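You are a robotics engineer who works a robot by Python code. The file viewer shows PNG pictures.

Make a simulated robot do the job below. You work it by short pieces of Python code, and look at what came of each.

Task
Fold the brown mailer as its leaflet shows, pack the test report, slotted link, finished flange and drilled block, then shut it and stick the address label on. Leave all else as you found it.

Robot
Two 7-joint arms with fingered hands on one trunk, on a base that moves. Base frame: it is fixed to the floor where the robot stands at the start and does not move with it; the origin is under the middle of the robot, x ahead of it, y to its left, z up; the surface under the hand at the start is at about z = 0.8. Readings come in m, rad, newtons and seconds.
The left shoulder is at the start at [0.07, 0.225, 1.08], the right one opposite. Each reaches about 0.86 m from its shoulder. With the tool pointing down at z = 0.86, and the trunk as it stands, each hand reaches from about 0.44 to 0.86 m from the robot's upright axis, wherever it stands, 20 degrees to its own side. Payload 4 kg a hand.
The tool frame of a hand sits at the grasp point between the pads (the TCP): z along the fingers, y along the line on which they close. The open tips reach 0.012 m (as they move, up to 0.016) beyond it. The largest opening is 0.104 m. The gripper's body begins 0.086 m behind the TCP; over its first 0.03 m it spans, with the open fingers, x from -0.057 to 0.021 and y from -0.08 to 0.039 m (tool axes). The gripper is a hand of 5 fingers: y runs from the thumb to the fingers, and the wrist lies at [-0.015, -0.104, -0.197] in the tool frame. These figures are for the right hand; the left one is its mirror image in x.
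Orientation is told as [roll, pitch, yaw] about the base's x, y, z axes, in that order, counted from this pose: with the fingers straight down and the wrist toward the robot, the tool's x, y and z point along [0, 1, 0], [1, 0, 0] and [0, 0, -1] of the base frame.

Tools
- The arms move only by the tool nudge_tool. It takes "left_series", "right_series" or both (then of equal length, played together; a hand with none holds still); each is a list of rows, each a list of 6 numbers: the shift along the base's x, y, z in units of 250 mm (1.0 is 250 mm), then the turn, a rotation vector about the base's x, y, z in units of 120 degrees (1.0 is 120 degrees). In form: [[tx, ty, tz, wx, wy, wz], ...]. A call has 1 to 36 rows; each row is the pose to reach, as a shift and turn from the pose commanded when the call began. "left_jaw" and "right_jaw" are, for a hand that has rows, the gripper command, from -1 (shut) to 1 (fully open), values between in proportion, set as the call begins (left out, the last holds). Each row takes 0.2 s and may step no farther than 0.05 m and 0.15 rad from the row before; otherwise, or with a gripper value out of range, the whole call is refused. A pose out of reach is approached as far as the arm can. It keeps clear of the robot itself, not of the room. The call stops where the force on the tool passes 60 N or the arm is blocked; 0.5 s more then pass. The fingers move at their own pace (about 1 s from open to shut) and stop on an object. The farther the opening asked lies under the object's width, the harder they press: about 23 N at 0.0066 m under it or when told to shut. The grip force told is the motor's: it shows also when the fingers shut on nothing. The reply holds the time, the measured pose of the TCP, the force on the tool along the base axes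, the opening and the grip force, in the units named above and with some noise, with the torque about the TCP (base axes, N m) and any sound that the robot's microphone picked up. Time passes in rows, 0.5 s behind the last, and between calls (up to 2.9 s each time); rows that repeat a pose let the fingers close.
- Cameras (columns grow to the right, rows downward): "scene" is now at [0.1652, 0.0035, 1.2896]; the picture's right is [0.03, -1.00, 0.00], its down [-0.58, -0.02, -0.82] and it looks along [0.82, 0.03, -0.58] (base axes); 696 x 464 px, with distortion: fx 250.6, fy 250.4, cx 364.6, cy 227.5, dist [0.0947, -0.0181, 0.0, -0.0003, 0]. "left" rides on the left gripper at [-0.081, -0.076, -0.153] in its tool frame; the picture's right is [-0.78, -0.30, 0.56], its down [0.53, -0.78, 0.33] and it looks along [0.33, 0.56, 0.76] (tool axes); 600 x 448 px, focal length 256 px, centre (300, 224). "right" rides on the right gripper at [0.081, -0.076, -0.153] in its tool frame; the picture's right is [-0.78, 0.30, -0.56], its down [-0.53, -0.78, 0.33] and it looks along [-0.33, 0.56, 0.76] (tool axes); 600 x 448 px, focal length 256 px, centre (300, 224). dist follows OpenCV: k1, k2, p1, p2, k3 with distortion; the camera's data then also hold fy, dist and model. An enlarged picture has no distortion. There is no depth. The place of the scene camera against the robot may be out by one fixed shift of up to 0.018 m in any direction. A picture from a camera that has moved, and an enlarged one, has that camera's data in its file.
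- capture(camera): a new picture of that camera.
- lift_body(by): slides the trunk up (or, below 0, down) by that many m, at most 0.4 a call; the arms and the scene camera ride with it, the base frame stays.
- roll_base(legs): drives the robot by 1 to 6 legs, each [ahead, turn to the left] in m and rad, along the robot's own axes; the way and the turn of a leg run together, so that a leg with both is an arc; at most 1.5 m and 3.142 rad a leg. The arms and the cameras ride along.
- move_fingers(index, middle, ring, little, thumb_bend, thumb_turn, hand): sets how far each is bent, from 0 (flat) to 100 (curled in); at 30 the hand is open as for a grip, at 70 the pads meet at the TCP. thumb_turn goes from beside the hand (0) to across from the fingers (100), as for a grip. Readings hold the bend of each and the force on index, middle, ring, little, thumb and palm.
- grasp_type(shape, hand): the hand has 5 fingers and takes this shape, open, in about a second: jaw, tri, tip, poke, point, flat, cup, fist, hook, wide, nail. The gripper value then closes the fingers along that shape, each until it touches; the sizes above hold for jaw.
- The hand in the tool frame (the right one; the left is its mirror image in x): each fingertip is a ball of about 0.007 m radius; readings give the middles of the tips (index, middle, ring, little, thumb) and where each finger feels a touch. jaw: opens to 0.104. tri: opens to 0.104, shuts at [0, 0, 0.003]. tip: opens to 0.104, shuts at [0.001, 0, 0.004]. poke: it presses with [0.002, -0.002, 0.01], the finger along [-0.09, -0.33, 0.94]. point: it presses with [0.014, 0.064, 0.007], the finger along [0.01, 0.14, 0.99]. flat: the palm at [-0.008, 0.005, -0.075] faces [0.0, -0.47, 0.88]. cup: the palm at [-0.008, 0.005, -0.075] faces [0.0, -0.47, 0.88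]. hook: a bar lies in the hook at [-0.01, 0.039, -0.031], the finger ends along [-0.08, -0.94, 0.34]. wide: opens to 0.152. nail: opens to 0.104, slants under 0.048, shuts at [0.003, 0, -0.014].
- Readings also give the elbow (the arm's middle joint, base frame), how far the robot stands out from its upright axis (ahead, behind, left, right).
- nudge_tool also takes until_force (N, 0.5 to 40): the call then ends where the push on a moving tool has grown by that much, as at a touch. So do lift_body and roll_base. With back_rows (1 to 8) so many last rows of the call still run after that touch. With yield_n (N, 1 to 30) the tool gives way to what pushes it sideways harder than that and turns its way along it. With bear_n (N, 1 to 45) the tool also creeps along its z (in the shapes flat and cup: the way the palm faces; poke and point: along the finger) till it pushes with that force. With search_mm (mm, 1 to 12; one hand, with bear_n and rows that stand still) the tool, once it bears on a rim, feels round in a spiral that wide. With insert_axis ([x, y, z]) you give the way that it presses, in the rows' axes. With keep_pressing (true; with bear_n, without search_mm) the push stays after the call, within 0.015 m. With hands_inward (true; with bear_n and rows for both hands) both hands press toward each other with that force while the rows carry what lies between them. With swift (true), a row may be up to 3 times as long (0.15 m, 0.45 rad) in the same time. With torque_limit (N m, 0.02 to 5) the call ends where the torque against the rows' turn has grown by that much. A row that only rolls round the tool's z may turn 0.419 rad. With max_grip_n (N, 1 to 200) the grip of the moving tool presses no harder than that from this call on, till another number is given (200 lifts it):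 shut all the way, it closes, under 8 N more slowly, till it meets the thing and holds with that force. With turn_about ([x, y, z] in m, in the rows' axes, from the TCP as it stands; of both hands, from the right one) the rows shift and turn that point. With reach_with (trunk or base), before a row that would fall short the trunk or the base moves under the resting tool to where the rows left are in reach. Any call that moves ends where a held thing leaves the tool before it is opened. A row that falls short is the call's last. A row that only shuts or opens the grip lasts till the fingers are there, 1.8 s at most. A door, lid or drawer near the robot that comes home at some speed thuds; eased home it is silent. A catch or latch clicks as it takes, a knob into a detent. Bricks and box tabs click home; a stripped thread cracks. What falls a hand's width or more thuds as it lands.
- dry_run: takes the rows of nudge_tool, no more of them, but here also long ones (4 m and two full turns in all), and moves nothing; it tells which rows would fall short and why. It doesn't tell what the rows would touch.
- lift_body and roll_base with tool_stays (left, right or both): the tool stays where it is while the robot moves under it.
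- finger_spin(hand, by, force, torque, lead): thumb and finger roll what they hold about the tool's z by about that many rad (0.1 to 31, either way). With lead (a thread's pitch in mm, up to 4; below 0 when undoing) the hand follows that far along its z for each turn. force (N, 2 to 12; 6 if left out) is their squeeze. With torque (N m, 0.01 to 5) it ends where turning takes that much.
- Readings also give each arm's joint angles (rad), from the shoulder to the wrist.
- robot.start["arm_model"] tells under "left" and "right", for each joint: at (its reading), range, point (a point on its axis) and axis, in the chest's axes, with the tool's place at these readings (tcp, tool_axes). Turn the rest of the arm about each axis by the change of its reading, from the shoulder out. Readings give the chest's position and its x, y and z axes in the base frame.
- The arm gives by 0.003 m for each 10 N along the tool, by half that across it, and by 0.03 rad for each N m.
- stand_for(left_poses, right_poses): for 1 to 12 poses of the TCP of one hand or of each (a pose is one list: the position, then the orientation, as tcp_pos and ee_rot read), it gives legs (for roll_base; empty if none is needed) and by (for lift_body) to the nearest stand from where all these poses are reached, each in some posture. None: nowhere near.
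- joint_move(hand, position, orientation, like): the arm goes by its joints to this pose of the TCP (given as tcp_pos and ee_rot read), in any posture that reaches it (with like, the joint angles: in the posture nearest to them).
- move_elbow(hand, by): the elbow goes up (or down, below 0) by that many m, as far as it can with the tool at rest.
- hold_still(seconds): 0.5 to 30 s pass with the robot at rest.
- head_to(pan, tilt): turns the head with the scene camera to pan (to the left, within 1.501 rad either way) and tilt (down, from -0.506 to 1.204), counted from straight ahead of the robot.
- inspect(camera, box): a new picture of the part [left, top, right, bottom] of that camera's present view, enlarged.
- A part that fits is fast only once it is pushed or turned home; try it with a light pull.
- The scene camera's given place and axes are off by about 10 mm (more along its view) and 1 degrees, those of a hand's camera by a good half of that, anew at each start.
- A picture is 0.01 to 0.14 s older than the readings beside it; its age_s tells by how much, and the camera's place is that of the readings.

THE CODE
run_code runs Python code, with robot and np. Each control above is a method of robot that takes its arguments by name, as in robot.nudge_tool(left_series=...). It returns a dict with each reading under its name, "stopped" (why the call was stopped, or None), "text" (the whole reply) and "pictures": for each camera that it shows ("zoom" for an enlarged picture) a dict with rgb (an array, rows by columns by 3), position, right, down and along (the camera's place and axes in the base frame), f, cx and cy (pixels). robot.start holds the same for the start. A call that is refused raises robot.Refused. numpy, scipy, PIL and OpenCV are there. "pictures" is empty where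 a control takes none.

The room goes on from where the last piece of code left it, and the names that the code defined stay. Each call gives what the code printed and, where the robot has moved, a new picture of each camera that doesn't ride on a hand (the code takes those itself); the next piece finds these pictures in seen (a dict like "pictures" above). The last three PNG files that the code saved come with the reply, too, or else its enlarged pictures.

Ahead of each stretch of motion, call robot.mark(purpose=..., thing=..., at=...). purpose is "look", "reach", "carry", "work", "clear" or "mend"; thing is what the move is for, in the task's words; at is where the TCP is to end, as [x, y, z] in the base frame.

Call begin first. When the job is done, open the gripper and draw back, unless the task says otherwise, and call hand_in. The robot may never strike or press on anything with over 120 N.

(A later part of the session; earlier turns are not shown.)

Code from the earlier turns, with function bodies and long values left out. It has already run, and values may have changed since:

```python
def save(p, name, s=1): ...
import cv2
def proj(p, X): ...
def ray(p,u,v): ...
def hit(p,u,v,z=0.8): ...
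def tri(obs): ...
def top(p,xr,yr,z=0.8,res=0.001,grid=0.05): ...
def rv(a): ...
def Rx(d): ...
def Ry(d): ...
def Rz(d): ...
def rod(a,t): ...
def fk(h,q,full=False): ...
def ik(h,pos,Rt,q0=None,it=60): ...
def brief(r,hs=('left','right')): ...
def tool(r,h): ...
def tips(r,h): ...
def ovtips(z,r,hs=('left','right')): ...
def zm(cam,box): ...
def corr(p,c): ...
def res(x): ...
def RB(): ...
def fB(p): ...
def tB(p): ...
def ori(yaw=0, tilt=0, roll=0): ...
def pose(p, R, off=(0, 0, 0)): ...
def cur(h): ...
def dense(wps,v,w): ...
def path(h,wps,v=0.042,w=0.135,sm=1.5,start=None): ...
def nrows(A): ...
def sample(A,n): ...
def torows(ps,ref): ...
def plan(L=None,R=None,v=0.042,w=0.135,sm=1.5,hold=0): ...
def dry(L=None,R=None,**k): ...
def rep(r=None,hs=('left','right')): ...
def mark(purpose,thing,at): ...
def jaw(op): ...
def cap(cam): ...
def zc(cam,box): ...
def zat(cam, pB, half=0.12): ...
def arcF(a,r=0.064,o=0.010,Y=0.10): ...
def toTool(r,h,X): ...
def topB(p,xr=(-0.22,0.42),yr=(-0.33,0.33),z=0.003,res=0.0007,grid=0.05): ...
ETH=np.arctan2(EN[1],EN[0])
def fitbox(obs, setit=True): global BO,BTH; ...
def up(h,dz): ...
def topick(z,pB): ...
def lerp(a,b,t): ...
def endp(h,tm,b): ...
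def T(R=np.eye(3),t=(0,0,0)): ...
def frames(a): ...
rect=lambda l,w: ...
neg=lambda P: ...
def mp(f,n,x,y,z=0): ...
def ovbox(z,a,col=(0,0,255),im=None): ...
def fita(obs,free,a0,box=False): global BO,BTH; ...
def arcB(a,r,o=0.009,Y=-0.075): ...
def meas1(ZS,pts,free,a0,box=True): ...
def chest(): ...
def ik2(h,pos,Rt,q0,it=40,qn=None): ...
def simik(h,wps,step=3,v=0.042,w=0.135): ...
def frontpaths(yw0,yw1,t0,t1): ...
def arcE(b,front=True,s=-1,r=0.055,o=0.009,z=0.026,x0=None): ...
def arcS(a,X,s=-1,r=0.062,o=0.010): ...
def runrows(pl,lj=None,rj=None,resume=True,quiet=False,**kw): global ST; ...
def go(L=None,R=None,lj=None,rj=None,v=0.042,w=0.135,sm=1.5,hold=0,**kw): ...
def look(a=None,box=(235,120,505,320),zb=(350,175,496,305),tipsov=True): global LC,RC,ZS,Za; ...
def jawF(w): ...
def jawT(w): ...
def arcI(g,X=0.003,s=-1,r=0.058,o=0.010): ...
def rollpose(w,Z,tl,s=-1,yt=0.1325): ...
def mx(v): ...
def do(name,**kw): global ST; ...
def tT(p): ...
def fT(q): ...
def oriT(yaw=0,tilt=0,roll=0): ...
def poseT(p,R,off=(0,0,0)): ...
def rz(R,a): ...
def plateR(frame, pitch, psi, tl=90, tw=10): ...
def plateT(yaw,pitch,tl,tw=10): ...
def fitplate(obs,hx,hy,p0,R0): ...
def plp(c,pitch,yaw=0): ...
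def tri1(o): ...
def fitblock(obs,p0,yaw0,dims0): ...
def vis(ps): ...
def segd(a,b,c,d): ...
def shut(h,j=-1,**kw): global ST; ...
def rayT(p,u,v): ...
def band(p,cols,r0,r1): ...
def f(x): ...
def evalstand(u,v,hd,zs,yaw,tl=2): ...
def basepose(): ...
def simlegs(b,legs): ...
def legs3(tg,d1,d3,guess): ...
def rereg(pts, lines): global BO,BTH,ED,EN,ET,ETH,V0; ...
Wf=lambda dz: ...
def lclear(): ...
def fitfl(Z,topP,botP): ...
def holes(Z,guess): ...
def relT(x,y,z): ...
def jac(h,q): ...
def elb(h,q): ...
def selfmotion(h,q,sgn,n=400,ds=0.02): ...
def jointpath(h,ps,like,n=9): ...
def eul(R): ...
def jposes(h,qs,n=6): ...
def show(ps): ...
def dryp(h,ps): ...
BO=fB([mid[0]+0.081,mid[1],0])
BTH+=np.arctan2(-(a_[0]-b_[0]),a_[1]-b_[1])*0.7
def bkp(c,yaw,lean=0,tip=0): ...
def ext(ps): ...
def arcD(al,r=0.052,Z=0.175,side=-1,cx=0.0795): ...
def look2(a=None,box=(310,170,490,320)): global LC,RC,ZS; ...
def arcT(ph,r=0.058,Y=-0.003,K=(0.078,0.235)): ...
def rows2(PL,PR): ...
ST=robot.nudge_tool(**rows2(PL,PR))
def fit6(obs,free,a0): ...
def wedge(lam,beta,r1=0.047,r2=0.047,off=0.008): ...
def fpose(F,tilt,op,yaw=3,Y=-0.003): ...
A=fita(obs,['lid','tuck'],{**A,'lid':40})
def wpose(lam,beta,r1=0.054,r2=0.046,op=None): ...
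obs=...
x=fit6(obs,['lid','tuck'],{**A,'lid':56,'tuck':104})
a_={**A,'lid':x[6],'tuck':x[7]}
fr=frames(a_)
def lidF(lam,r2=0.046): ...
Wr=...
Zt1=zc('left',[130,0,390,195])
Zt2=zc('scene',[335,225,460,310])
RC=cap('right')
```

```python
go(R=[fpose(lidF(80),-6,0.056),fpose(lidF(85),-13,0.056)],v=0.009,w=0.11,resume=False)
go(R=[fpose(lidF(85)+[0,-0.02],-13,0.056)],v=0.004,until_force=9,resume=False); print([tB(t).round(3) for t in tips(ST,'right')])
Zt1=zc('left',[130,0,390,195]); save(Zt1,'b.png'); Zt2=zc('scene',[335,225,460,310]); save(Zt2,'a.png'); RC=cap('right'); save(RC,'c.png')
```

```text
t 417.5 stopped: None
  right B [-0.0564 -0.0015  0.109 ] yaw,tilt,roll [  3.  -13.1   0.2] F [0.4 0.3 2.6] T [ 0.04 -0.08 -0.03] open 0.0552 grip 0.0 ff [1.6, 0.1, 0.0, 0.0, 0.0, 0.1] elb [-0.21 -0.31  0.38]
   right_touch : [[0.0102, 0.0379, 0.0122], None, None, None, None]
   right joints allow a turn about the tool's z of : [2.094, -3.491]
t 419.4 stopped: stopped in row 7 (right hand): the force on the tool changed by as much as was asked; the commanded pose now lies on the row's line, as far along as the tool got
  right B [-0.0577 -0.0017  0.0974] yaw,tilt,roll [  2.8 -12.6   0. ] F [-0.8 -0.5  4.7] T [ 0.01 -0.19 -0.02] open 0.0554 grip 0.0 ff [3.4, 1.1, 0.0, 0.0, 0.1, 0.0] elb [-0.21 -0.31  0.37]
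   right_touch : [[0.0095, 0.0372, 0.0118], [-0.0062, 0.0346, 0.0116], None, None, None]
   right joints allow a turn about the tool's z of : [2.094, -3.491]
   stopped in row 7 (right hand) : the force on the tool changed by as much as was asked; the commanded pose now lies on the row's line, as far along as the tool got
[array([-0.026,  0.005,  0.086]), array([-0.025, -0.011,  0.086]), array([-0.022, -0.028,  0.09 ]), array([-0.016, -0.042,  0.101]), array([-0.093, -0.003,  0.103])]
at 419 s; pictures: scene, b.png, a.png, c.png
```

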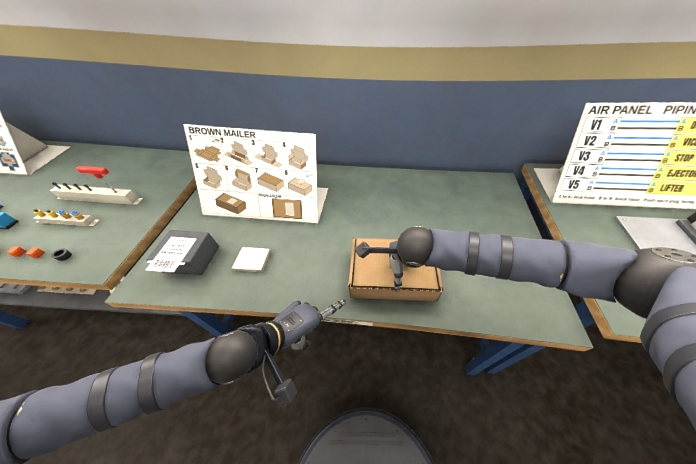

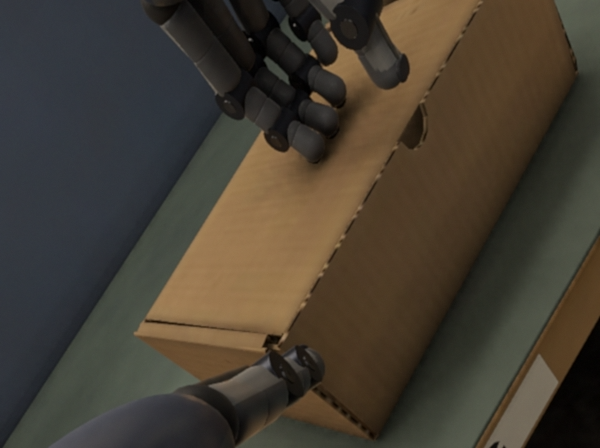

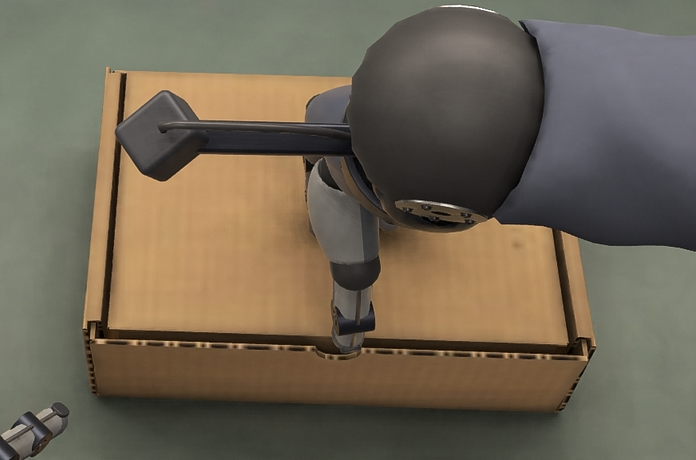

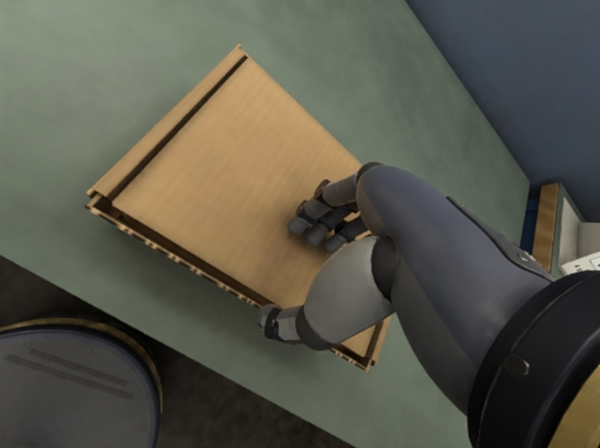

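```python
print(ST['text'][-600:])
mark('clear','brown mailer',up('right',0.015)[0])
go(R=[up('right',0.015)],v=0.005,resume=False); print([tB(t).round(3) for t in tips(ST,'right')])
Zt1b=zc('left',[130,0,390,195]); save(Zt1b,'b.png'); Zt2b=zc('scene',[335,225,460,310]); save(Zt2b,'a.png'); RCb=cap('right'); save(RCb,'c.png')
```

```text
0.559, -1.606, 1.798, 0.698, -1.288, 1.368]
right_elbow: [0.5599, -0.6889, 1.1741]
right joints allow a turn about the tool's z of: [2.094, -3.491]
trunk travel left (down, up): [-0.801, 0.139]
robot x, y, heading: [0.14, -0.4091, 0.277]
stands out: [0.564, 0.27, 0.558, 0.445]
chest position: [0.139, -0.4093, 1.3047]
chest axes: [[0.9614, 0.2751, 0.0006], [-0.2751, 0.9614, 0.0], [-0.0006, -0.0002, 1.0]]
head pan, tilt: [-0.002, 0.852]
stopped in row 7 (right hand): the force on the tool changed by as much as was asked; the commanded pose now lies on the row's line, as far along as the tool got
t 420.7 stopped: None
  right B [-0.0584 -0.0005  0.1115] yaw,tilt,roll [  2.9 -13.   -0.2] F [-1.2 -0.2 -0.5] T [-0.01 -0.01  0.04] open 0.0557 grip 0.0 ff [0.0, 0.0, 0.0, 0.0, 0.1, 0.0] elb [-0.21 -0.31  0.38]
   right joints allow a turn about the tool's z of : [2.094, -3.665]
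[array([-0.026,  0.007,  0.1  ]), array([-0.025, -0.01 ,  0.1  ]), array([-0.023, -0.027,  0.104]), array([-0.016, -0.041,  0.115]), array([-0.094, -0.002,  0.117])]
at 421 s; pictures: scene, b.png, a.png, c.png
```

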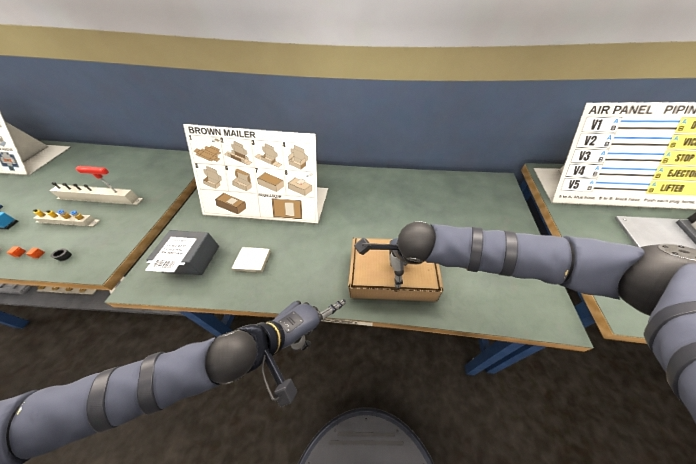

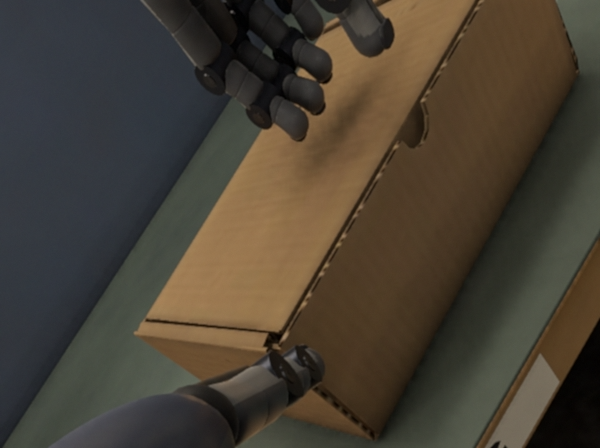

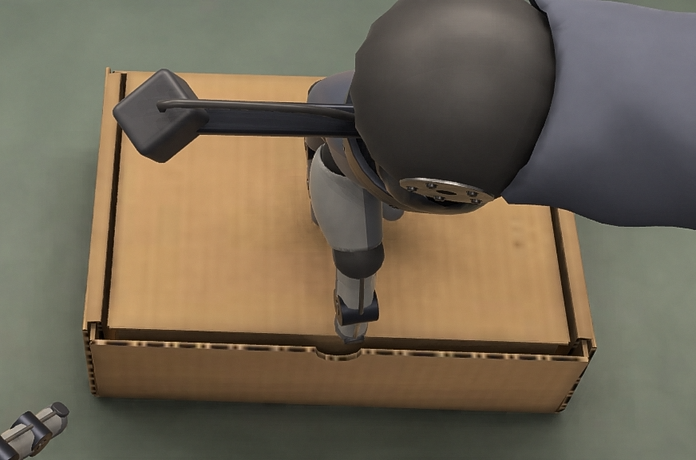

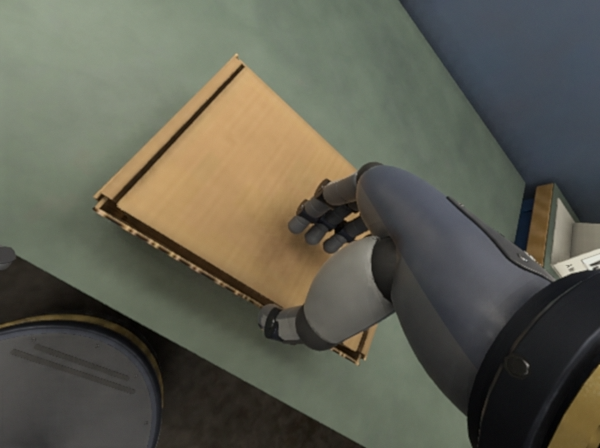

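```python
Zd1=zc('scene',[135,220,230,285]); save(Zd1,'a.png'); Zd2=zc('scene',[255,170,330,225]); save(Zd2,'b.png'); Zd3=zc('scene',[200,180,275,225]); save(Zd3,'c.png')
```

```text
at 421 s; pictures: a.png, b.png, c.png
```

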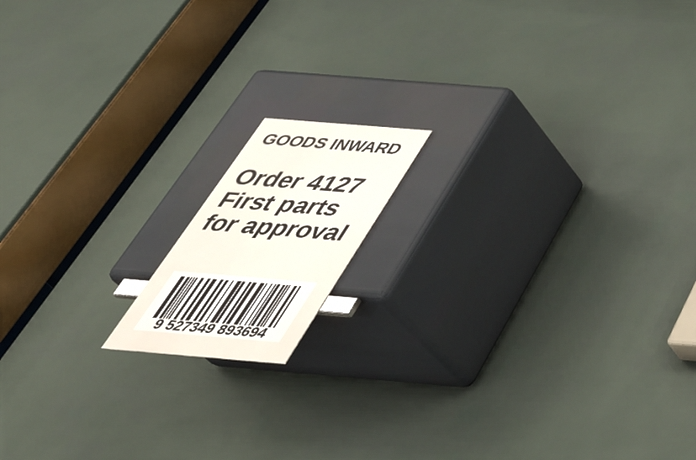

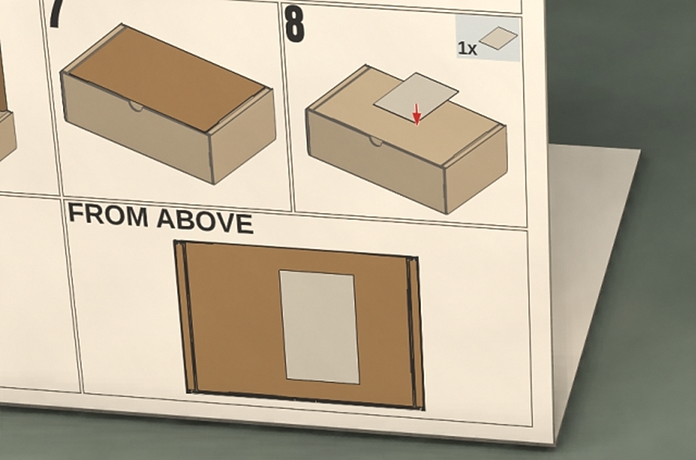

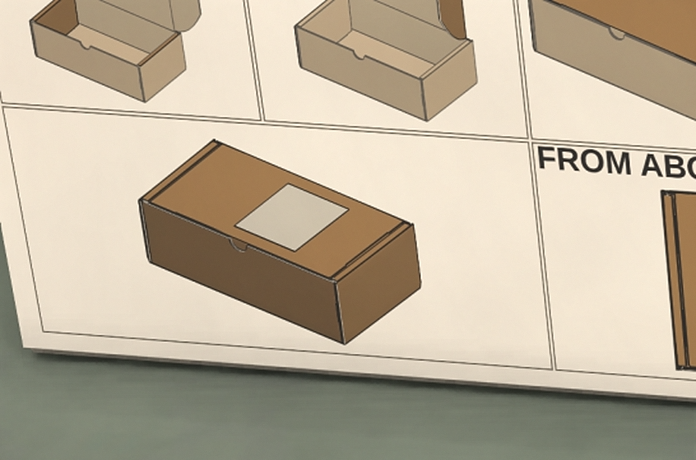

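```python
Hm=cv2.getPerspectiveTransform(np.float32([(175,240),(418,257),(425,410),(188,393)]),np.float32([(0.0815,0.1235),(0.0815,-0.1235),(-0.0815,-0.1235),(-0.0815,0.1235)]))
lb=cv2.perspectiveTransform(np.float32([[(279,270),(353,275),(359,384),(287,379)]]),Hm)[0]; print(lb.round(4),lb.mean(0).round(4))
DS=fitblock([(Zd1,513,88,(1,-1,1)),(Zd1,383,298,(-1,-1,1)),(Zd1,256,70,(1,1,1)),(Zd1,108,277,(-1,1,1)),(Zd1,585,188,(1,-1,0)),(Zd1,473,389,(-1,-1,0))],[0.17,0.66],0,[0.13,0.115,0.08])
for z in (DS[5]+0.8,DS[5]+0.802):
    c4=np.array([tT(hit(Zd1,*uv,z)) for uv in [(265,118),(432,130),(286,364),(102,348)]]); print(c4.round(4),np.linalg.norm(c4-np.roll(c4,1,0),axis=1).round(4))
print('peel bar',[tT(hit(Zd1,*uv,DS[5]+0.8)).round(4) for uv in [(114,294),(352,313),(359,298)]])
c,C=chest(); print('shoulders',tT(c+C@np.array([0.07,0.225,0])).round(3),tT(c+C@np.array([0.07,-0.225,0])).round(3),'box',tT(BO).round(3),np.degrees(BTH-ETH))
```

```text
[[ 0.0577  0.0192]
 [ 0.0579 -0.0563]
 [-0.0583 -0.0561]
 [-0.0584  0.0186]] [-0.0003 -0.0186]
centre [0.153  0.6517] yaw -0.0 dims [0.1079 0.1177 0.0739] res [-1.5  0.6  0.6 -0.1  1.1  0.8 -1.  -0.7  0.5 -1.2  0.3  0.6]
[[0.182  0.6922 0.0739]
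 [0.182  0.6163 0.0739]
 [0.0668 0.6154 0.0739]
 [0.0673 0.692  0.0739]] [0.1147 0.0759 0.1152 0.0766]
[[0.1807 0.6902 0.0759]
 [0.1806 0.6145 0.0759]
 [0.0658 0.6136 0.0759]
 [0.0663 0.6899 0.0759]] [0.1144 0.0757 0.1148 0.0763]
peel bar [array([0.0914, 0.7026, 0.0739]), array([0.0912, 0.6019, 0.0739]), array([0.0982, 0.6028, 0.0739])]
shoulders [-0.355  0.282  0.506] [-0.317 -0.166  0.506] box [0.147 0.018 0.   ] 3.0512137266205084
at 421 s; pictures: none, as the robot has not moved
```

```python
LBv=0.6528; LBz=0.075
Wl=[poseT([-0.055,0.26,0.125],oriT(-5,35)),poseT([-0.035,0.36,0.17],oriT(6,62)),poseT([-0.01,0.55,0.185],oriT(3,72)),poseT([0.01,0.635,0.18],oriT(0,75))]
Wr=[pose([-0.04,-0.04,0.16],ori(20,-6)),pose([0.0,-0.12,0.25],ori(60,0))]
def rest(dz): return [poseT([0.076,LBv,LBz+dz],oriT(0,76)),poseT([0.03,LBv,LBz+0.04+dz],oriT(0,78)),poseT([0.0,0.45,0.16+dz],oriT(0,75)),pose([-0.08,0.15,0.18+dz],ori(0,68)),pose([-0.045,-0.019,0.16+dz],ori(0,62)),pose([-0.045,-0.019,0.105+dz],ori(0,60))]
dry(L=Wl,R=Wr); dry(L=Wl+rest(0.1)); simik('left',Wl+rest(0.1),step=2)
```

```text
rows 18 every row is in reach
left fingertips at the last pose, as now bent (base frame): [[0.441, 0.23, 1.076], [0.421, 0.247, 0.976], [0.377, 0.254, 0.987], [0.368, 0.264, 0.988], [0.434, 0.237, 0.955]]
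right fingertips at the last pose, as now bent (base frame): [[0.722, -0.42, 1.045], [0.738, -0.424, 1.045], [0.755, -0.429, 1.049], [0.77, -0.43, 1.061], [0.708, -0.49, 1.046]]
rows 38 left hand would fall short: row 30, 34, 35, 36 (row 30: the arm would meet the robot's body; short by 0.016 m and 0.0 rad; the last pose is in reach with the trunk moved by 0.05 m; with reach_with the robot looks for a place from which the rows are in reach)
left fingertips at the last pose, as now bent (base frame): [[0.679, -0.372, 1.097], [0.634, -0.362, 1.005], [0.594, -0.356, 1.026], [0.585, -0.347, 1.029], [0.642, -0.373, 0.981]]
0 [ 0.18  0.96 -1.04  2.21  0.12 -0.76  0.69] 0.0 elb [-0.45  0.55  0.31] wr [-0.3   0.29  0.25]
2 [-0.16  0.93 -0.77  2.28 -0.26 -0.71  0.9 ] 0.0 elb [-0.52  0.55  0.3 ] wr [-0.34  0.3   0.24]
4 [-0.35  0.9  -0.68  2.3  -0.74 -0.72  1.29] 0.0001 elb [-0.55  0.54  0.3 ] wr [-0.37  0.3   0.23]
6 [-0.4   0.95 -0.72  2.27 -1.2  -0.86  1.74] 0.0 elb [-0.56  0.55  0.31] wr [-0.39  0.31  0.21]
8 [-0.4   1.01 -0.73  2.15 -1.54 -1.04  2.09] 0.0001 elb [-0.56  0.56  0.33] wr [-0.39  0.34  0.18]
10 [-0.43  1.11 -0.65  2.02 -1.67 -1.16  2.38] 0.0001 elb [-0.55  0.58  0.36] wr [-0.38  0.4   0.16]
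12 [-0.53  1.17 -0.45  1.83 -1.79 -1.16  2.71] 0.0002 elb [-0.55  0.59  0.38] wr [-0.36  0.49  0.15]
14 [-0.31  1.28 -0.67  1.55 -1.8  -1.3   3.  ] 0.0002 elb [-0.52  0.6   0.4 ] wr [-0.34  0.58  0.14]
15 [ 0.52  1.35 -1.68  1.47 -1.57 -1.52  3.  ] 0.0244 elb [-0.45  0.61  0.43] wr [-0.33  0.6   0.14]
16 [ 0.37  1.33 -1.43  1.39 -1.6  -1.43  3.  ] 0.0451 elb [-0.46  0.61  0.42] wr [-0.31  0.61  0.14]
17 [ 0.42  1.29 -1.4   1.33 -1.6  -1.36  3.  ] 0.0539 elb [-0.45  0.6   0.41] wr [-0.28  0.62  0.15]
18 [ 0.38  1.32 -1.35  1.37 -1.61 -1.37  3.  ] 0.0538 elb [-0.46  0.61  0.41] wr [-0.28  0.62  0.16]
19 [ 0.54  1.38 -1.59  1.46 -1.57 -1.46  3.  ] 0.0423 elb [-0.46  0.61  0.43] wr [-0.3   0.61  0.17]
20 [ 0.72  1.4  -1.82  1.54 -1.57 -1.51  3.  ] 0.0196 elb [-0.45  0.61  0.45] wr [-0.31  0.6   0.17]
22 [ 0.57  1.45 -1.66  1.79 -1.61 -1.47  2.84] 0.0001 elb [-0.47  0.62  0.45] wr [-0.32  0.54  0.19]
24 [ 0.43  1.42 -1.51  2.04 -1.58 -1.43  2.56] 0.0001 elb [-0.47  0.61  0.44] wr [-0.34  0.45  0.21]
26 [ 0.24  1.24 -1.25  2.18 -1.51 -1.32  2.24] 0.0002 elb [-0.46  0.6   0.39] wr [-0.33  0.37  0.23]
28 [ 0.07  0.94 -0.99  2.23 -1.46 -1.13  1.88] 0.0 elb [-0.47  0.55  0.3 ] wr [-0.32  0.28  0.24]
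30 [ 0.12  0.63 -1.03  2.2  -1.4  -1.1   1.57] 0.0 elb [-0.45  0.47  0.23] wr [-0.31  0.2   0.25]
32 [ 0.24  0.37 -1.14  2.07 -1.34 -1.16  1.41] 0.0001 elb [-0.41  0.4   0.2 ] wr [-0.29  0.11  0.26]
34 [ 0.31  0.13 -1.2   1.86 -1.31 -1.21  1.35] 0.0 elb [-0.38  0.32  0.19] wr [-0.28  0.03  0.26]
36 [ 0.32  0.03 -1.23  1.66 -1.34 -1.21  1.45] 0.0 elb [-0.38  0.28  0.19] wr [-0.27 -0.    0.22]
37 [ 0.31  0.03 -1.23  1.63 -1.35 -1.21  1.48] 0.0002 elb [-0.38  0.29  0.19] wr [-0.27 -0.    0.21]
at 421 s; pictures: scene
```

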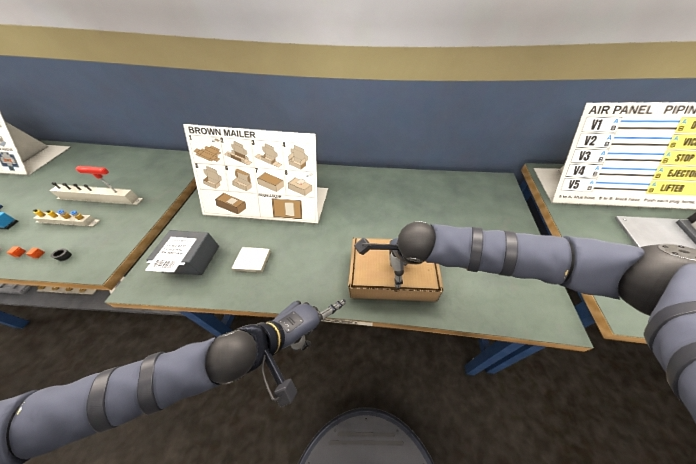

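```python
S=cap('scene'); save(S,'a.png')
```

```text
at 421 s; pictures: a.png
```

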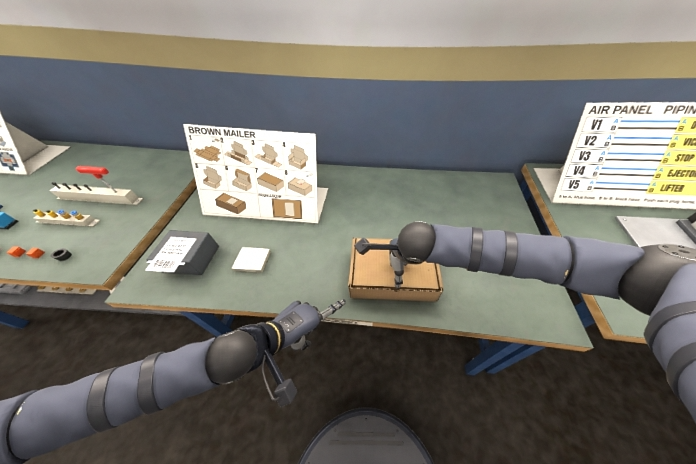

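```python
Z1=zc('scene',[250,160,325,225]); save(Z1,'a.png')
Z2=zc('scene',[135,220,230,285]); save(Z2,'b.png')
Z3=zc('scene',[335,225,460,310]); save(Z3,'c.png')
rep()
```

```text
t 420.7 stopped: None
  left B [-0.2001  0.2003  0.059 ] yaw,tilt,roll [-37.8   5.7   0.5] F [ 0.1 -0.3 -0.3] T [-0.01  0.   -0.01] open 0.1075 grip 0.1 ff [0.1, 0.0, 0.1, 0.0, 0.0, 0.0] elb [-0.42  0.56  0.32]
  right B [-0.0584 -0.0005  0.1115] yaw,tilt,roll [  2.9 -13.   -0.2] F [-1.2 -0.2 -0.5] T [-0.01 -0.01  0.04] open 0.0557 grip 0.0 ff [0.0, 0.0, 0.0, 0.0, 0.1, 0.0] elb [-0.21 -0.31  0.38]
   right joints allow a turn about the tool's z of : [2.094, -3.665]
at 421 s; pictures: a.png, b.png, c.png
```

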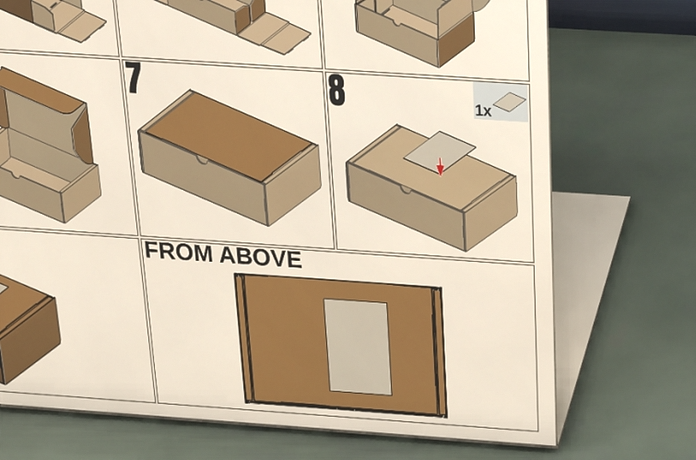

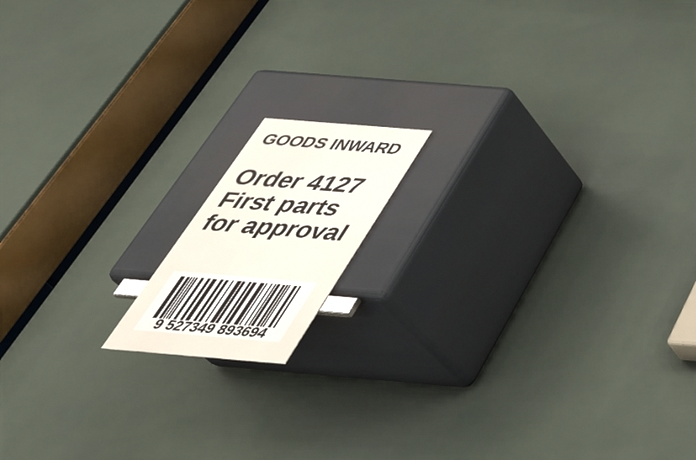

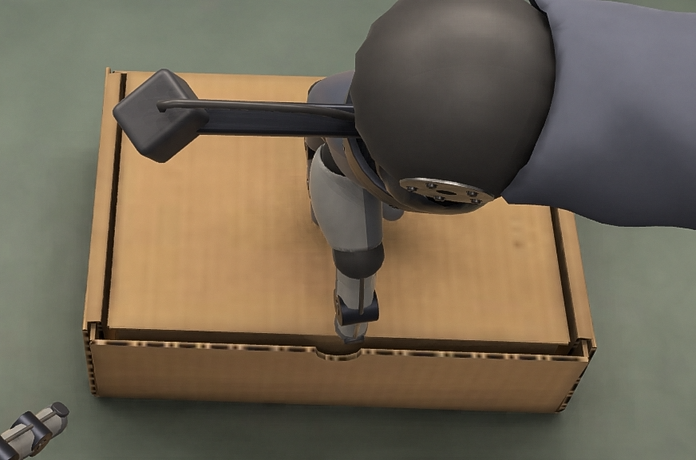

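```python
mark('reach','address label',Wl[-1][0])
go(L=Wl,R=Wr,lj=jaw(0.04),rj=jaw(0.0),resume=False)
print(np.round(ST['left_joint angles'],2),np.round(ST['right_joint angles'],2), tT(cur('left')[0]))
print([tT(t).round(4) for t in tips(ST,'left')])
LC=cap('left'); save(LC,'a.png')
Z2=zc('scene',[105,205,240,300]); save(Z2,'b.png')
Z3=zc('scene',[335,225,460,310]); save(Z3,'c.png')
```

```text
t 426.5 stopped: None
  left B [-0.1028  0.6215  0.1818] yaw,tilt,roll [-3.  75.1 -0.1] F [-1.2  0.3 -0.9] T [ 0.   -0.03  0.02] open 0.0416 grip 0.0 ff [0.0, 0.0, 0.0, 0.0, 0.1, 0.1] elb [-0.56  0.5   0.26]
  right B [-0.0014 -0.1201  0.2494] yaw,tilt,roll [60.  -0.1  0.3] F [-0.2  0.5  0.7] T [-0.01 -0.03  0.  ] open 0.0 grip 23.2 ff [0.0, 0.0, 0.1, 0.1, 0.0, 0.0] elb [-0.27 -0.42  0.47]
   left joints allow a turn about the tool's z of : [3.84, -4.189]
   right joints allow a turn about the tool's z of : [3.142, -2.618]
[-0.33  0.66  0.31  1.25  0.12  0.93  0.66] [ 1.39  1.01 -1.51  1.75  1.67 -0.88 -0.35] [0.01106326 0.63362121 0.1818    ]
[array([0.021 , 0.6243, 0.2068]), array([0.0223, 0.6428, 0.2062]), array([-0.0436,  0.6586,  0.1895]), array([-0.051 ,  0.6689,  0.1894]), array([0.0066, 0.6336, 0.1544])]
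at 426 s; pictures: scene, a.png, b.png, c.png
```

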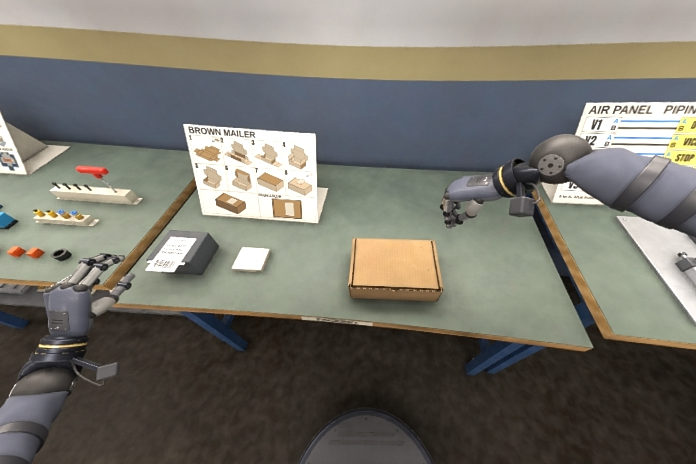

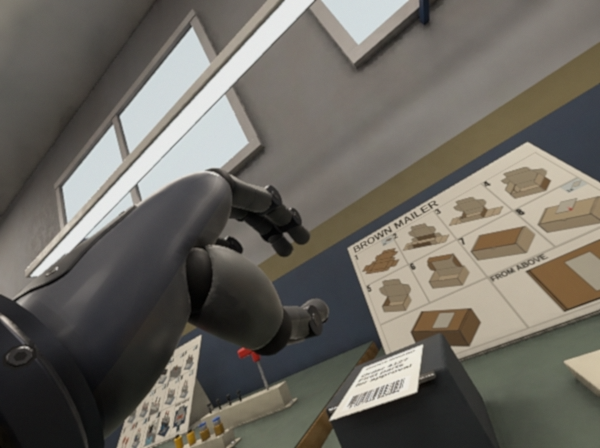

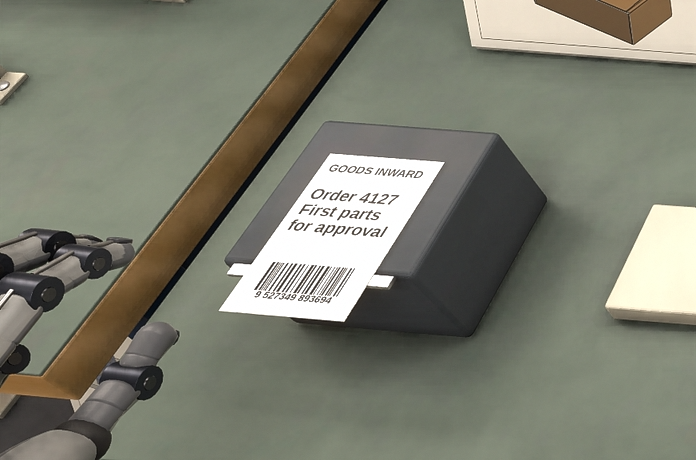

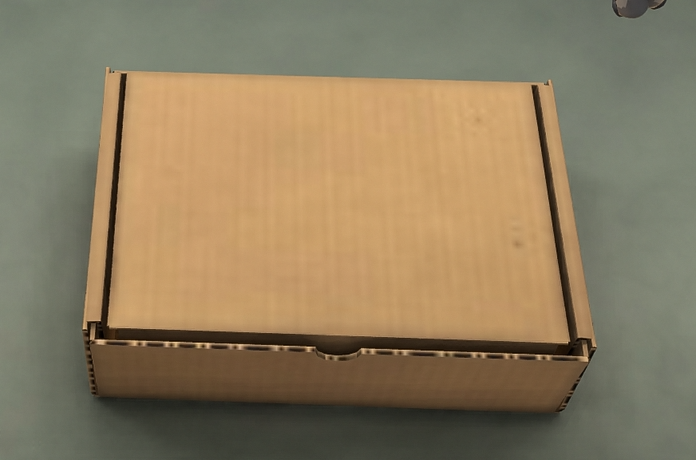

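```python
ZL=zc('left',[320,325,450,422]); save(ZL,'a.png')
ZS=zc('scene',[135,220,230,285]); save(ZS,'b.png')
for j in robot.start['arm_model']['left']['joints'] if isinstance(robot.start['arm_model']['left'],dict) and 'joints' in robot.start['arm_model']['left'] else [robot.start['arm_model']['left']]: print(j)
Wp=[poseT([0.035,0.6528,0.085],oriT(0,76)),poseT([0.076,0.6528,0.075],oriT(0,76))]
dry(L=Wp); simik('left',Wp,step=1)
```

```text
{'at': [1.02294, 0.8238, -0.45605, 2.25828, 1.02625, -2.00887, 0.87808], 'range': [[-1.15192, 2.96706], [-0.40143, 2.56563], [-2.56563, 2.56563], [0.03491, 2.51327], [-2.86234, 2.86234], [-2.00713, 2.00713], [-3.00197, 3.00197]], 'point': [[0.0698, 0.155, 0.0001], [0.0698, 0.225, 0.0001], [0.1272, 0.2976, -0.0349], [0.2761, 0.4611, -0.1047], [0.315, 0.3995, -0.0345], [0.3585, 0.2526, 0.1103], [0.3916, 0.2526, 0.0664]], 'axis': [[0.0, -1.0, 0.0], [0.5208, 0.0, 0.8537], [-0.5801, -0.7337, 0.3538], [0.333, -0.61, -0.7191], [-0.2064, 0.697, -0.6868], [-0.6146, -0.6385, -0.4633], [-0.6019, 0.0, 0.7985]], 'slides': [False, False, False, False, False, False, False], 'tcp': [0.463, 0.2376, -0.0869], 'tool_axes': [[0.0001, 1.0, 0.0001], [1.0, -0.0001, 0.0001], [0.0001, 0.0001, -1.0]], 'A': array([[ 0.        , -1.        ,  0.        ],
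       [ 0.52079054,  0.        ,  0.85368449],
       [-0.58009822, -0.73369775,  0.35379891],
       [ 0.33298438, -0.60997139, -0.71906627],
       [-0.20638925,  0.69696369, -0.68676422],
       [-0.61458086, -0.63848011, -0.46328557],
       [-0.60193435,  0.        ,  0.79854557]]), 'P': array([[ 0.0698,  0.155 ,  0.0001],
       [ 0.0698,  0.225 ,  0.0001],
       [ 0.1272,  0.2976, -0.0349],
       [ 0.2761,  0.4611, -0.1047],
       [ 0.315 ,  0.3995, -0.0345],
       [ 0.3585,  0.2526,  0.1103],
       [ 0.3916,  0.2526,  0.0664]])}
rows 5 left hand would fall short: row 4, 5 (row 4: the arm is stretched; short by 0.011 m and 0.0 rad; the last pose is in reach with the trunk moved by -0.1 m; with reach_with the robot looks for a place from which the rows are in reach)
left fingertips at the last pose, as now bent (base frame): [[0.508, 0.264, 0.898], [0.505, 0.282, 0.898], [0.438, 0.285, 0.88], [0.429, 0.295, 0.88], [0.493, 0.271, 0.845]]
0 [-0.31  0.74  0.17  1.16  0.28  1.    0.57] 0.0 elb [-0.55  0.51  0.27] wr [-0.32  0.65  0.12]
1 [-0.15  0.78 -0.06  0.93  0.41  1.15  0.51] 0.0 elb [-0.51  0.52  0.27] wr [-0.31  0.66  0.08]
2 [ 0.1   0.74 -0.34  0.56  0.48  1.34  0.53] 0.0 elb [-0.45  0.51  0.26] wr [-0.29  0.66  0.04]
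3 [ 0.44  0.6  -0.21  0.03  0.12  1.56  0.64] 0.009 elb [-0.4   0.49  0.25] wr [-0.27  0.66  0.03]
4 [ 0.45  0.59 -0.13  0.03  0.03  1.53  0.64] 0.0167 elb [-0.4   0.48  0.25] wr [-0.26  0.65  0.04]
at 426 s; pictures: scene, a.png, b.png
```

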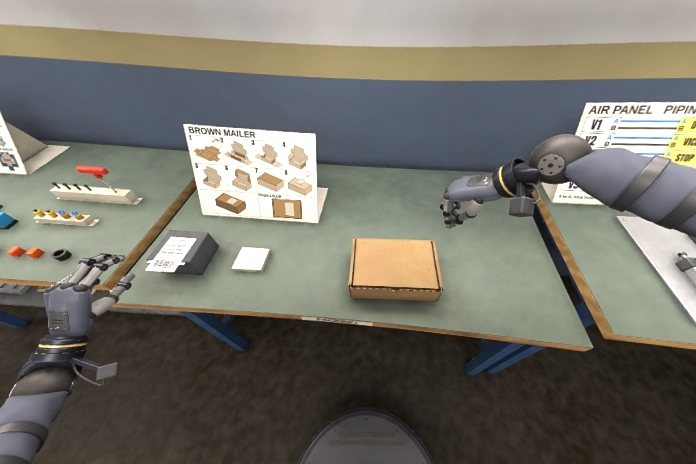

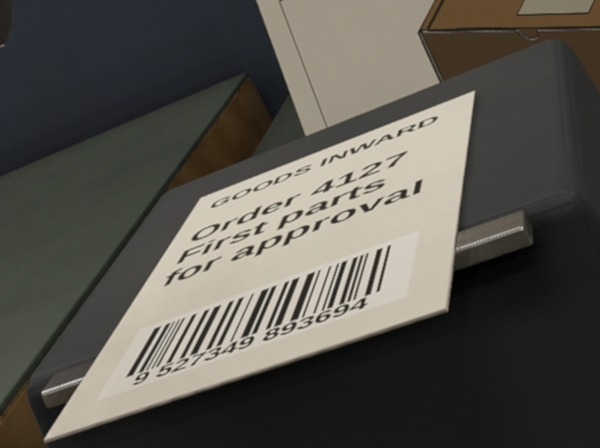

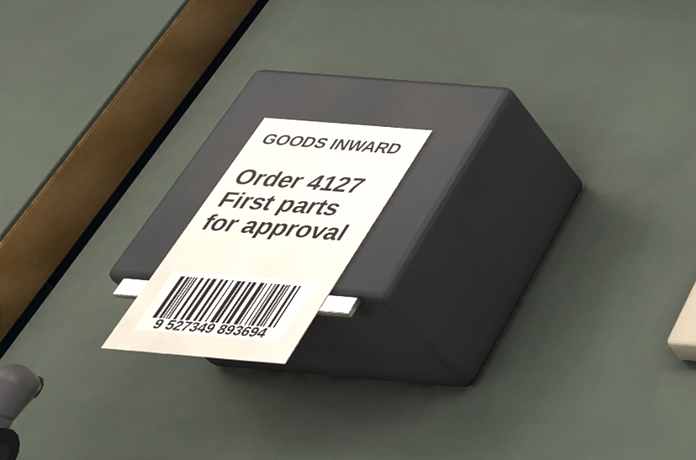

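```python
cs={'NL':((102,348),(44,439)),'NR':((286,364),(449,309)),'FR':((433,130),(475,91)),'FL':((264,118),(199,197)),'barR':((353,311),(528,229))}
for k,(a,b) in cs.items():
    X,e=tri([(ZS,*a),(ZL,*b)]); print(k,tT(X).round(4),np.round(e,4),'| scene@0.075',tT(hit(ZS,*a,z=0.875)).round(4),'left@0.075',tT(hit(ZL,*b,z=0.875)).round(4))
print(tT(ZL['position']),tT(ZS['position']))
```

```text
NL [0.0662 0.6901 0.0758] [0.0001 0.0001] | scene@0.075 [0.0666 0.6907 0.075 ] left@0.075 [0.0688 0.6919 0.075 ]
NR [0.0657 0.6135 0.0757] [0.0001 0.0001] | scene@0.075 [0.0661 0.6143 0.075 ] left@0.075 [0.0674 0.6139 0.075 ]
FR [0.18   0.6133 0.0767] [0.0001 0.0001] | scene@0.075 [0.1811 0.6147 0.075 ] left@0.075 [0.1881 0.6148 0.075 ]
FL [0.1797 0.6896 0.0771] [0.0003 0.0003] | scene@0.075 [0.1811 0.6914 0.075 ] left@0.075 [0.1903 0.6942 0.075 ]
barR [0.0919 0.6017 0.0741] [0. 0.] | scene@0.075 [0.0914 0.6009 0.075 ] left@0.075 [0.0887 0.601  0.075 ]
[-0.14963379  0.5542822   0.14898559] [-0.24602547  0.06249247  0.69470566]
at 426 s; pictures: none, as the robot has not moved
```

```python
LBv=0.652; LBz=0.0757
Pg=poseT([0.077,LBv,LBz+0.0005],oriT(0,78))
mark('reach','address label',Pg[0])
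do('lift_body',by=-0.07)
Wp=[poseT([0.04,LBv-0.002,0.08],oriT(0,78)),Pg]
r=dry(L=Wp)
if 'fall short' not in r['text']:
    go(L=Wp,lj=jaw(0.028),v=0.025,resume=False)
print(np.round(ST['left_joint angles'],2), tT(cur('left')[0]).round(4))
print([tT(t).round(4) for t in tips(ST,'left')])
LC=cap('left'); save(LC,'a.png')
ZL=zc('left',[230,190,420,332]); save(ZL,'b.png')
S=cap('scene'); c=proj(S,fT([0.12,LBv,0.07])); ZS=zc('scene',[c[0]-54,c[1]-36,c[0]+54,c[1]+36]); save(ZS,'c.png')
```

```text
rows 4 every row is in reach
left fingertips at the last pose, as now bent (base frame): [[0.51, 0.265, 0.901], [0.507, 0.282, 0.901], [0.44, 0.286, 0.88], [0.431, 0.295, 0.881], [0.496, 0.271, 0.847]]
t 429.3 stopped: None
  left B [-0.0356  0.6374  0.075 ] yaw,tilt,roll [-3.  78.   0.1] F [ 0.1  1.1 -0.4] T [ 0.   -0.02 -0.02] open 0.0271 grip 0.0 ff [0.0, 0.0, 0.0, 0.0, 0.1, 0.0] elb [-0.45  0.49  0.18]
   left joints allow a turn about the tool's z of : [3.142, -5.061]
[0.09 0.65 0.1  0.74 0.05 1.16 0.66] [0.0773 0.653  0.075 ]
[array([0.0845, 0.6437, 0.0946]), array([0.0852, 0.6616, 0.0953]), array([0.0223, 0.678 , 0.0801]), array([0.0153, 0.6901, 0.0794]), array([0.0764, 0.6539, 0.0538])]
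at 429 s; pictures: scene, a.png, b.png, c.png
```

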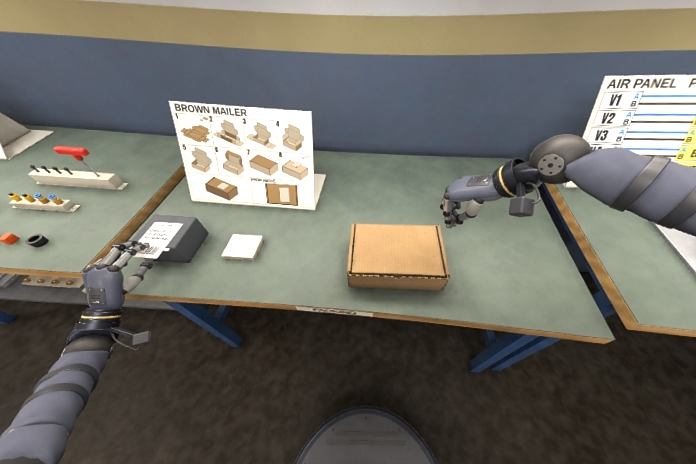

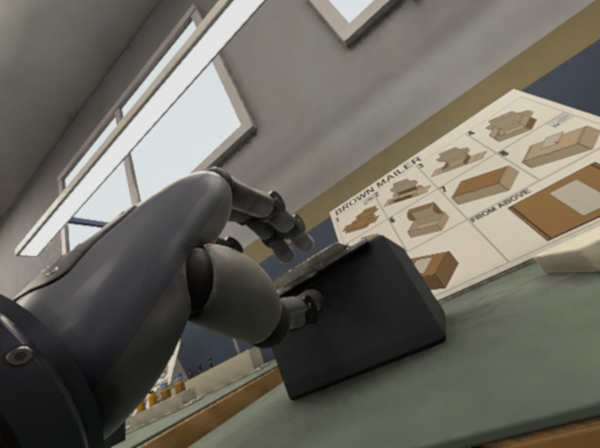

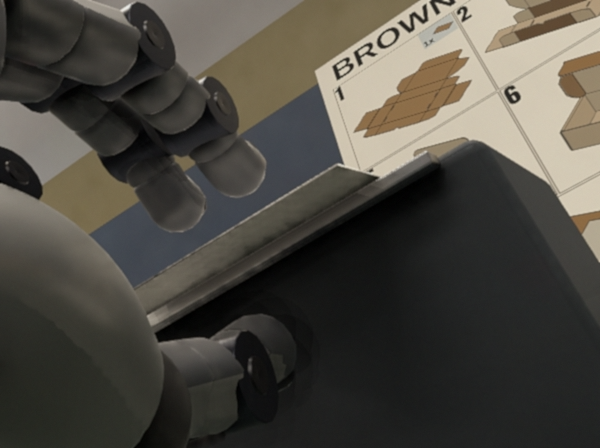

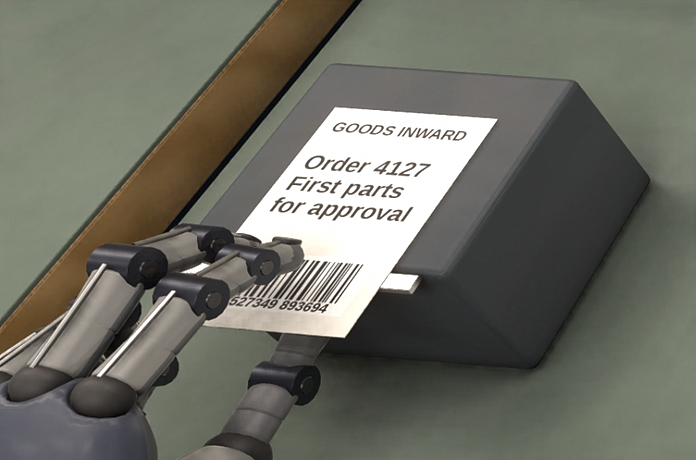

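```python
mark('reach','address label',cur('left')[0])
shut('left',-1)
ZL=zc('left',[230,190,420,332]); save(ZL,'b.png')
ZS=zc('scene',[c[0]-54,c[1]-36,c[0]+54,c[1]+36]); save(ZS,'c.png')
```

```text
t 431.0 stopped: None
  left B [-0.0347  0.637   0.076 ] yaw,tilt,roll [-3.  78.   0.1] F [1.1 0.1 1.7] T [ 0.04 -0.04  0.02] open 0.0 grip 22.7 ff [5.0, 6.4, 0.0, 0.0, 9.3, 0.0] elb [-0.46  0.49  0.18]
   left_mean force : [0.01, 0.1, 0.61]
   left_touch : [[-0.008, 0.002, 0.0052], [0.0086, 0.0007, 0.0047], None, None, [0.0002, 0.0002, 0.0008]]
   right_mean force : [-0.02, -0.07, 0.08]
   left joints allow a turn about the tool's z of : [3.142, -5.061]
[array([0.083 , 0.6449, 0.0809]), array([0.0832, 0.6614, 0.0815]), array([0.021 , 0.6777, 0.0809]), array([0.0153, 0.6886, 0.0809]), array([0.0793, 0.653 , 0.0691])]
at 431 s; pictures: scene, b.png, c.png
```

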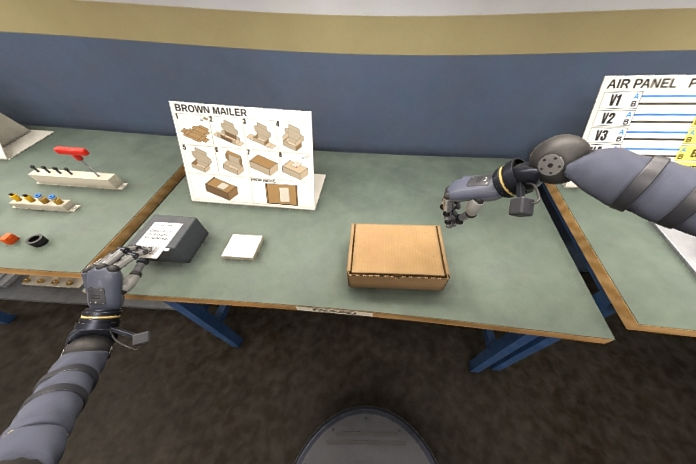

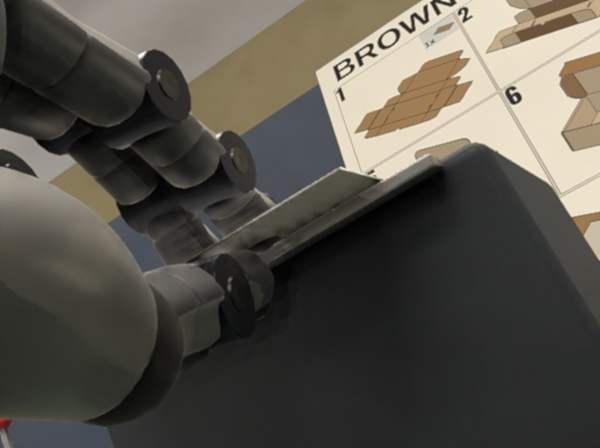

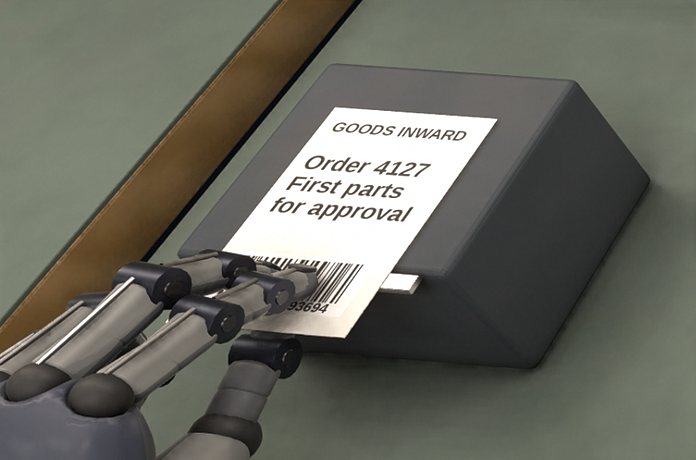

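```python
W=[poseT([0.062,LBv+0.001,0.080],oriT(0,79)),poseT([0.04,LBv+0.001,0.098],oriT(0,80)),poseT([0.03,LBv,0.125],oriT(0,80))]
mark('work','address label',W[-1][0])
go(L=W,v=0.008,resume=False,until_force=14)
print(np.round(ST['left_joint angles'],2), tT(cur('left')[0]).round(4))
print([tT(t).round(4) for t in tips(ST,'left')])
LC=cap('left'); save(LC,'a.png')
S=cap('scene'); c=proj(S,fT([0.10,LBv,0.10])); ZS=zc('scene',[c[0]-66,c[1]-44,c[0]+66,c[1]+44]); save(ZS,'c.png')
```

```text
t 434.5 stopped: None
  left B [-0.083   0.6378  0.1249] yaw,tilt,roll [-3.4 79.6 -0.1] F [ 0.3 -0.4 -0.6] T [-0.01  0.    0.  ] open 0.0 grip 23.5 ff [10.1, 10.6, 0.0, 0.0, 20.8, 0.1] elb [-0.52  0.51  0.19]
   left_touch : [[-0.0072, 0.0005, 0.0035], [0.0072, -0.0005, 0.0028], None, None, [0.0004, 0.0, 0.0014]]
   left joints allow a turn about the tool's z of : [3.142, -4.363]
[-0.2   0.69  0.26  1.1   0.15  1.04  0.67] [0.0299 0.6509 0.1249]
[array([0.0353, 0.644 , 0.1291]), array([0.0342, 0.6589, 0.1285]), array([-0.0353,  0.677 ,  0.1329]), array([-0.0409,  0.6883,  0.1322]), array([0.0312, 0.6512, 0.1205])]
at 435 s; pictures: scene, a.png, c.png
```

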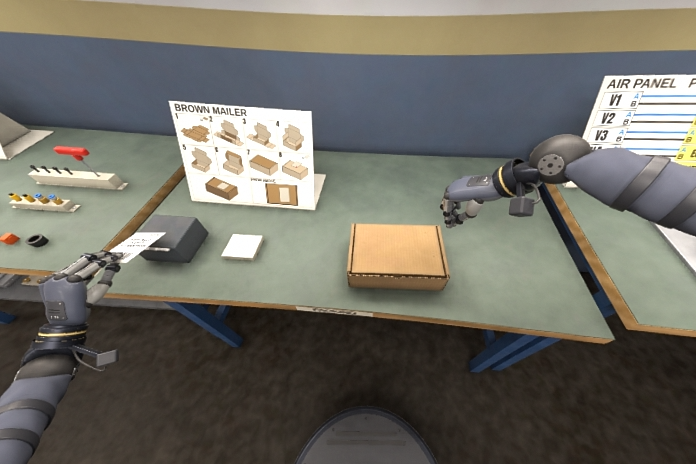

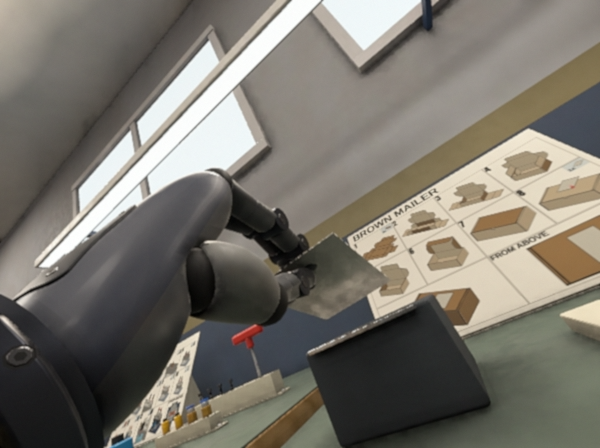

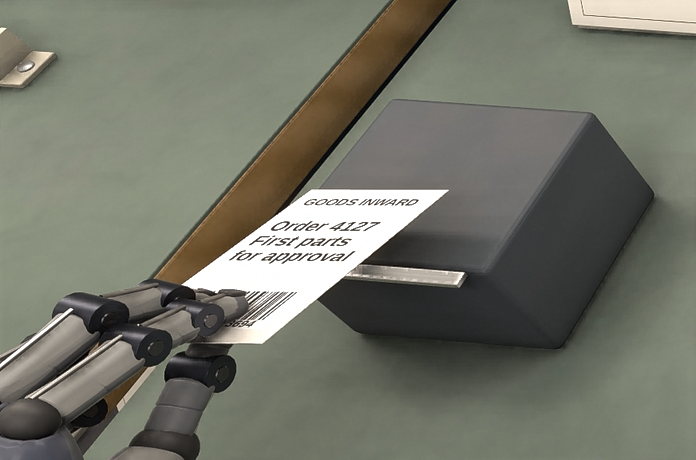

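```python
ZL=zc('left',[265,215,405,320]); save(ZL,'a.png')
ZS=zc('scene',[92,218,182,278]); save(ZS,'b.png')
```

```text
at 435 s; pictures: a.png, b.png
```

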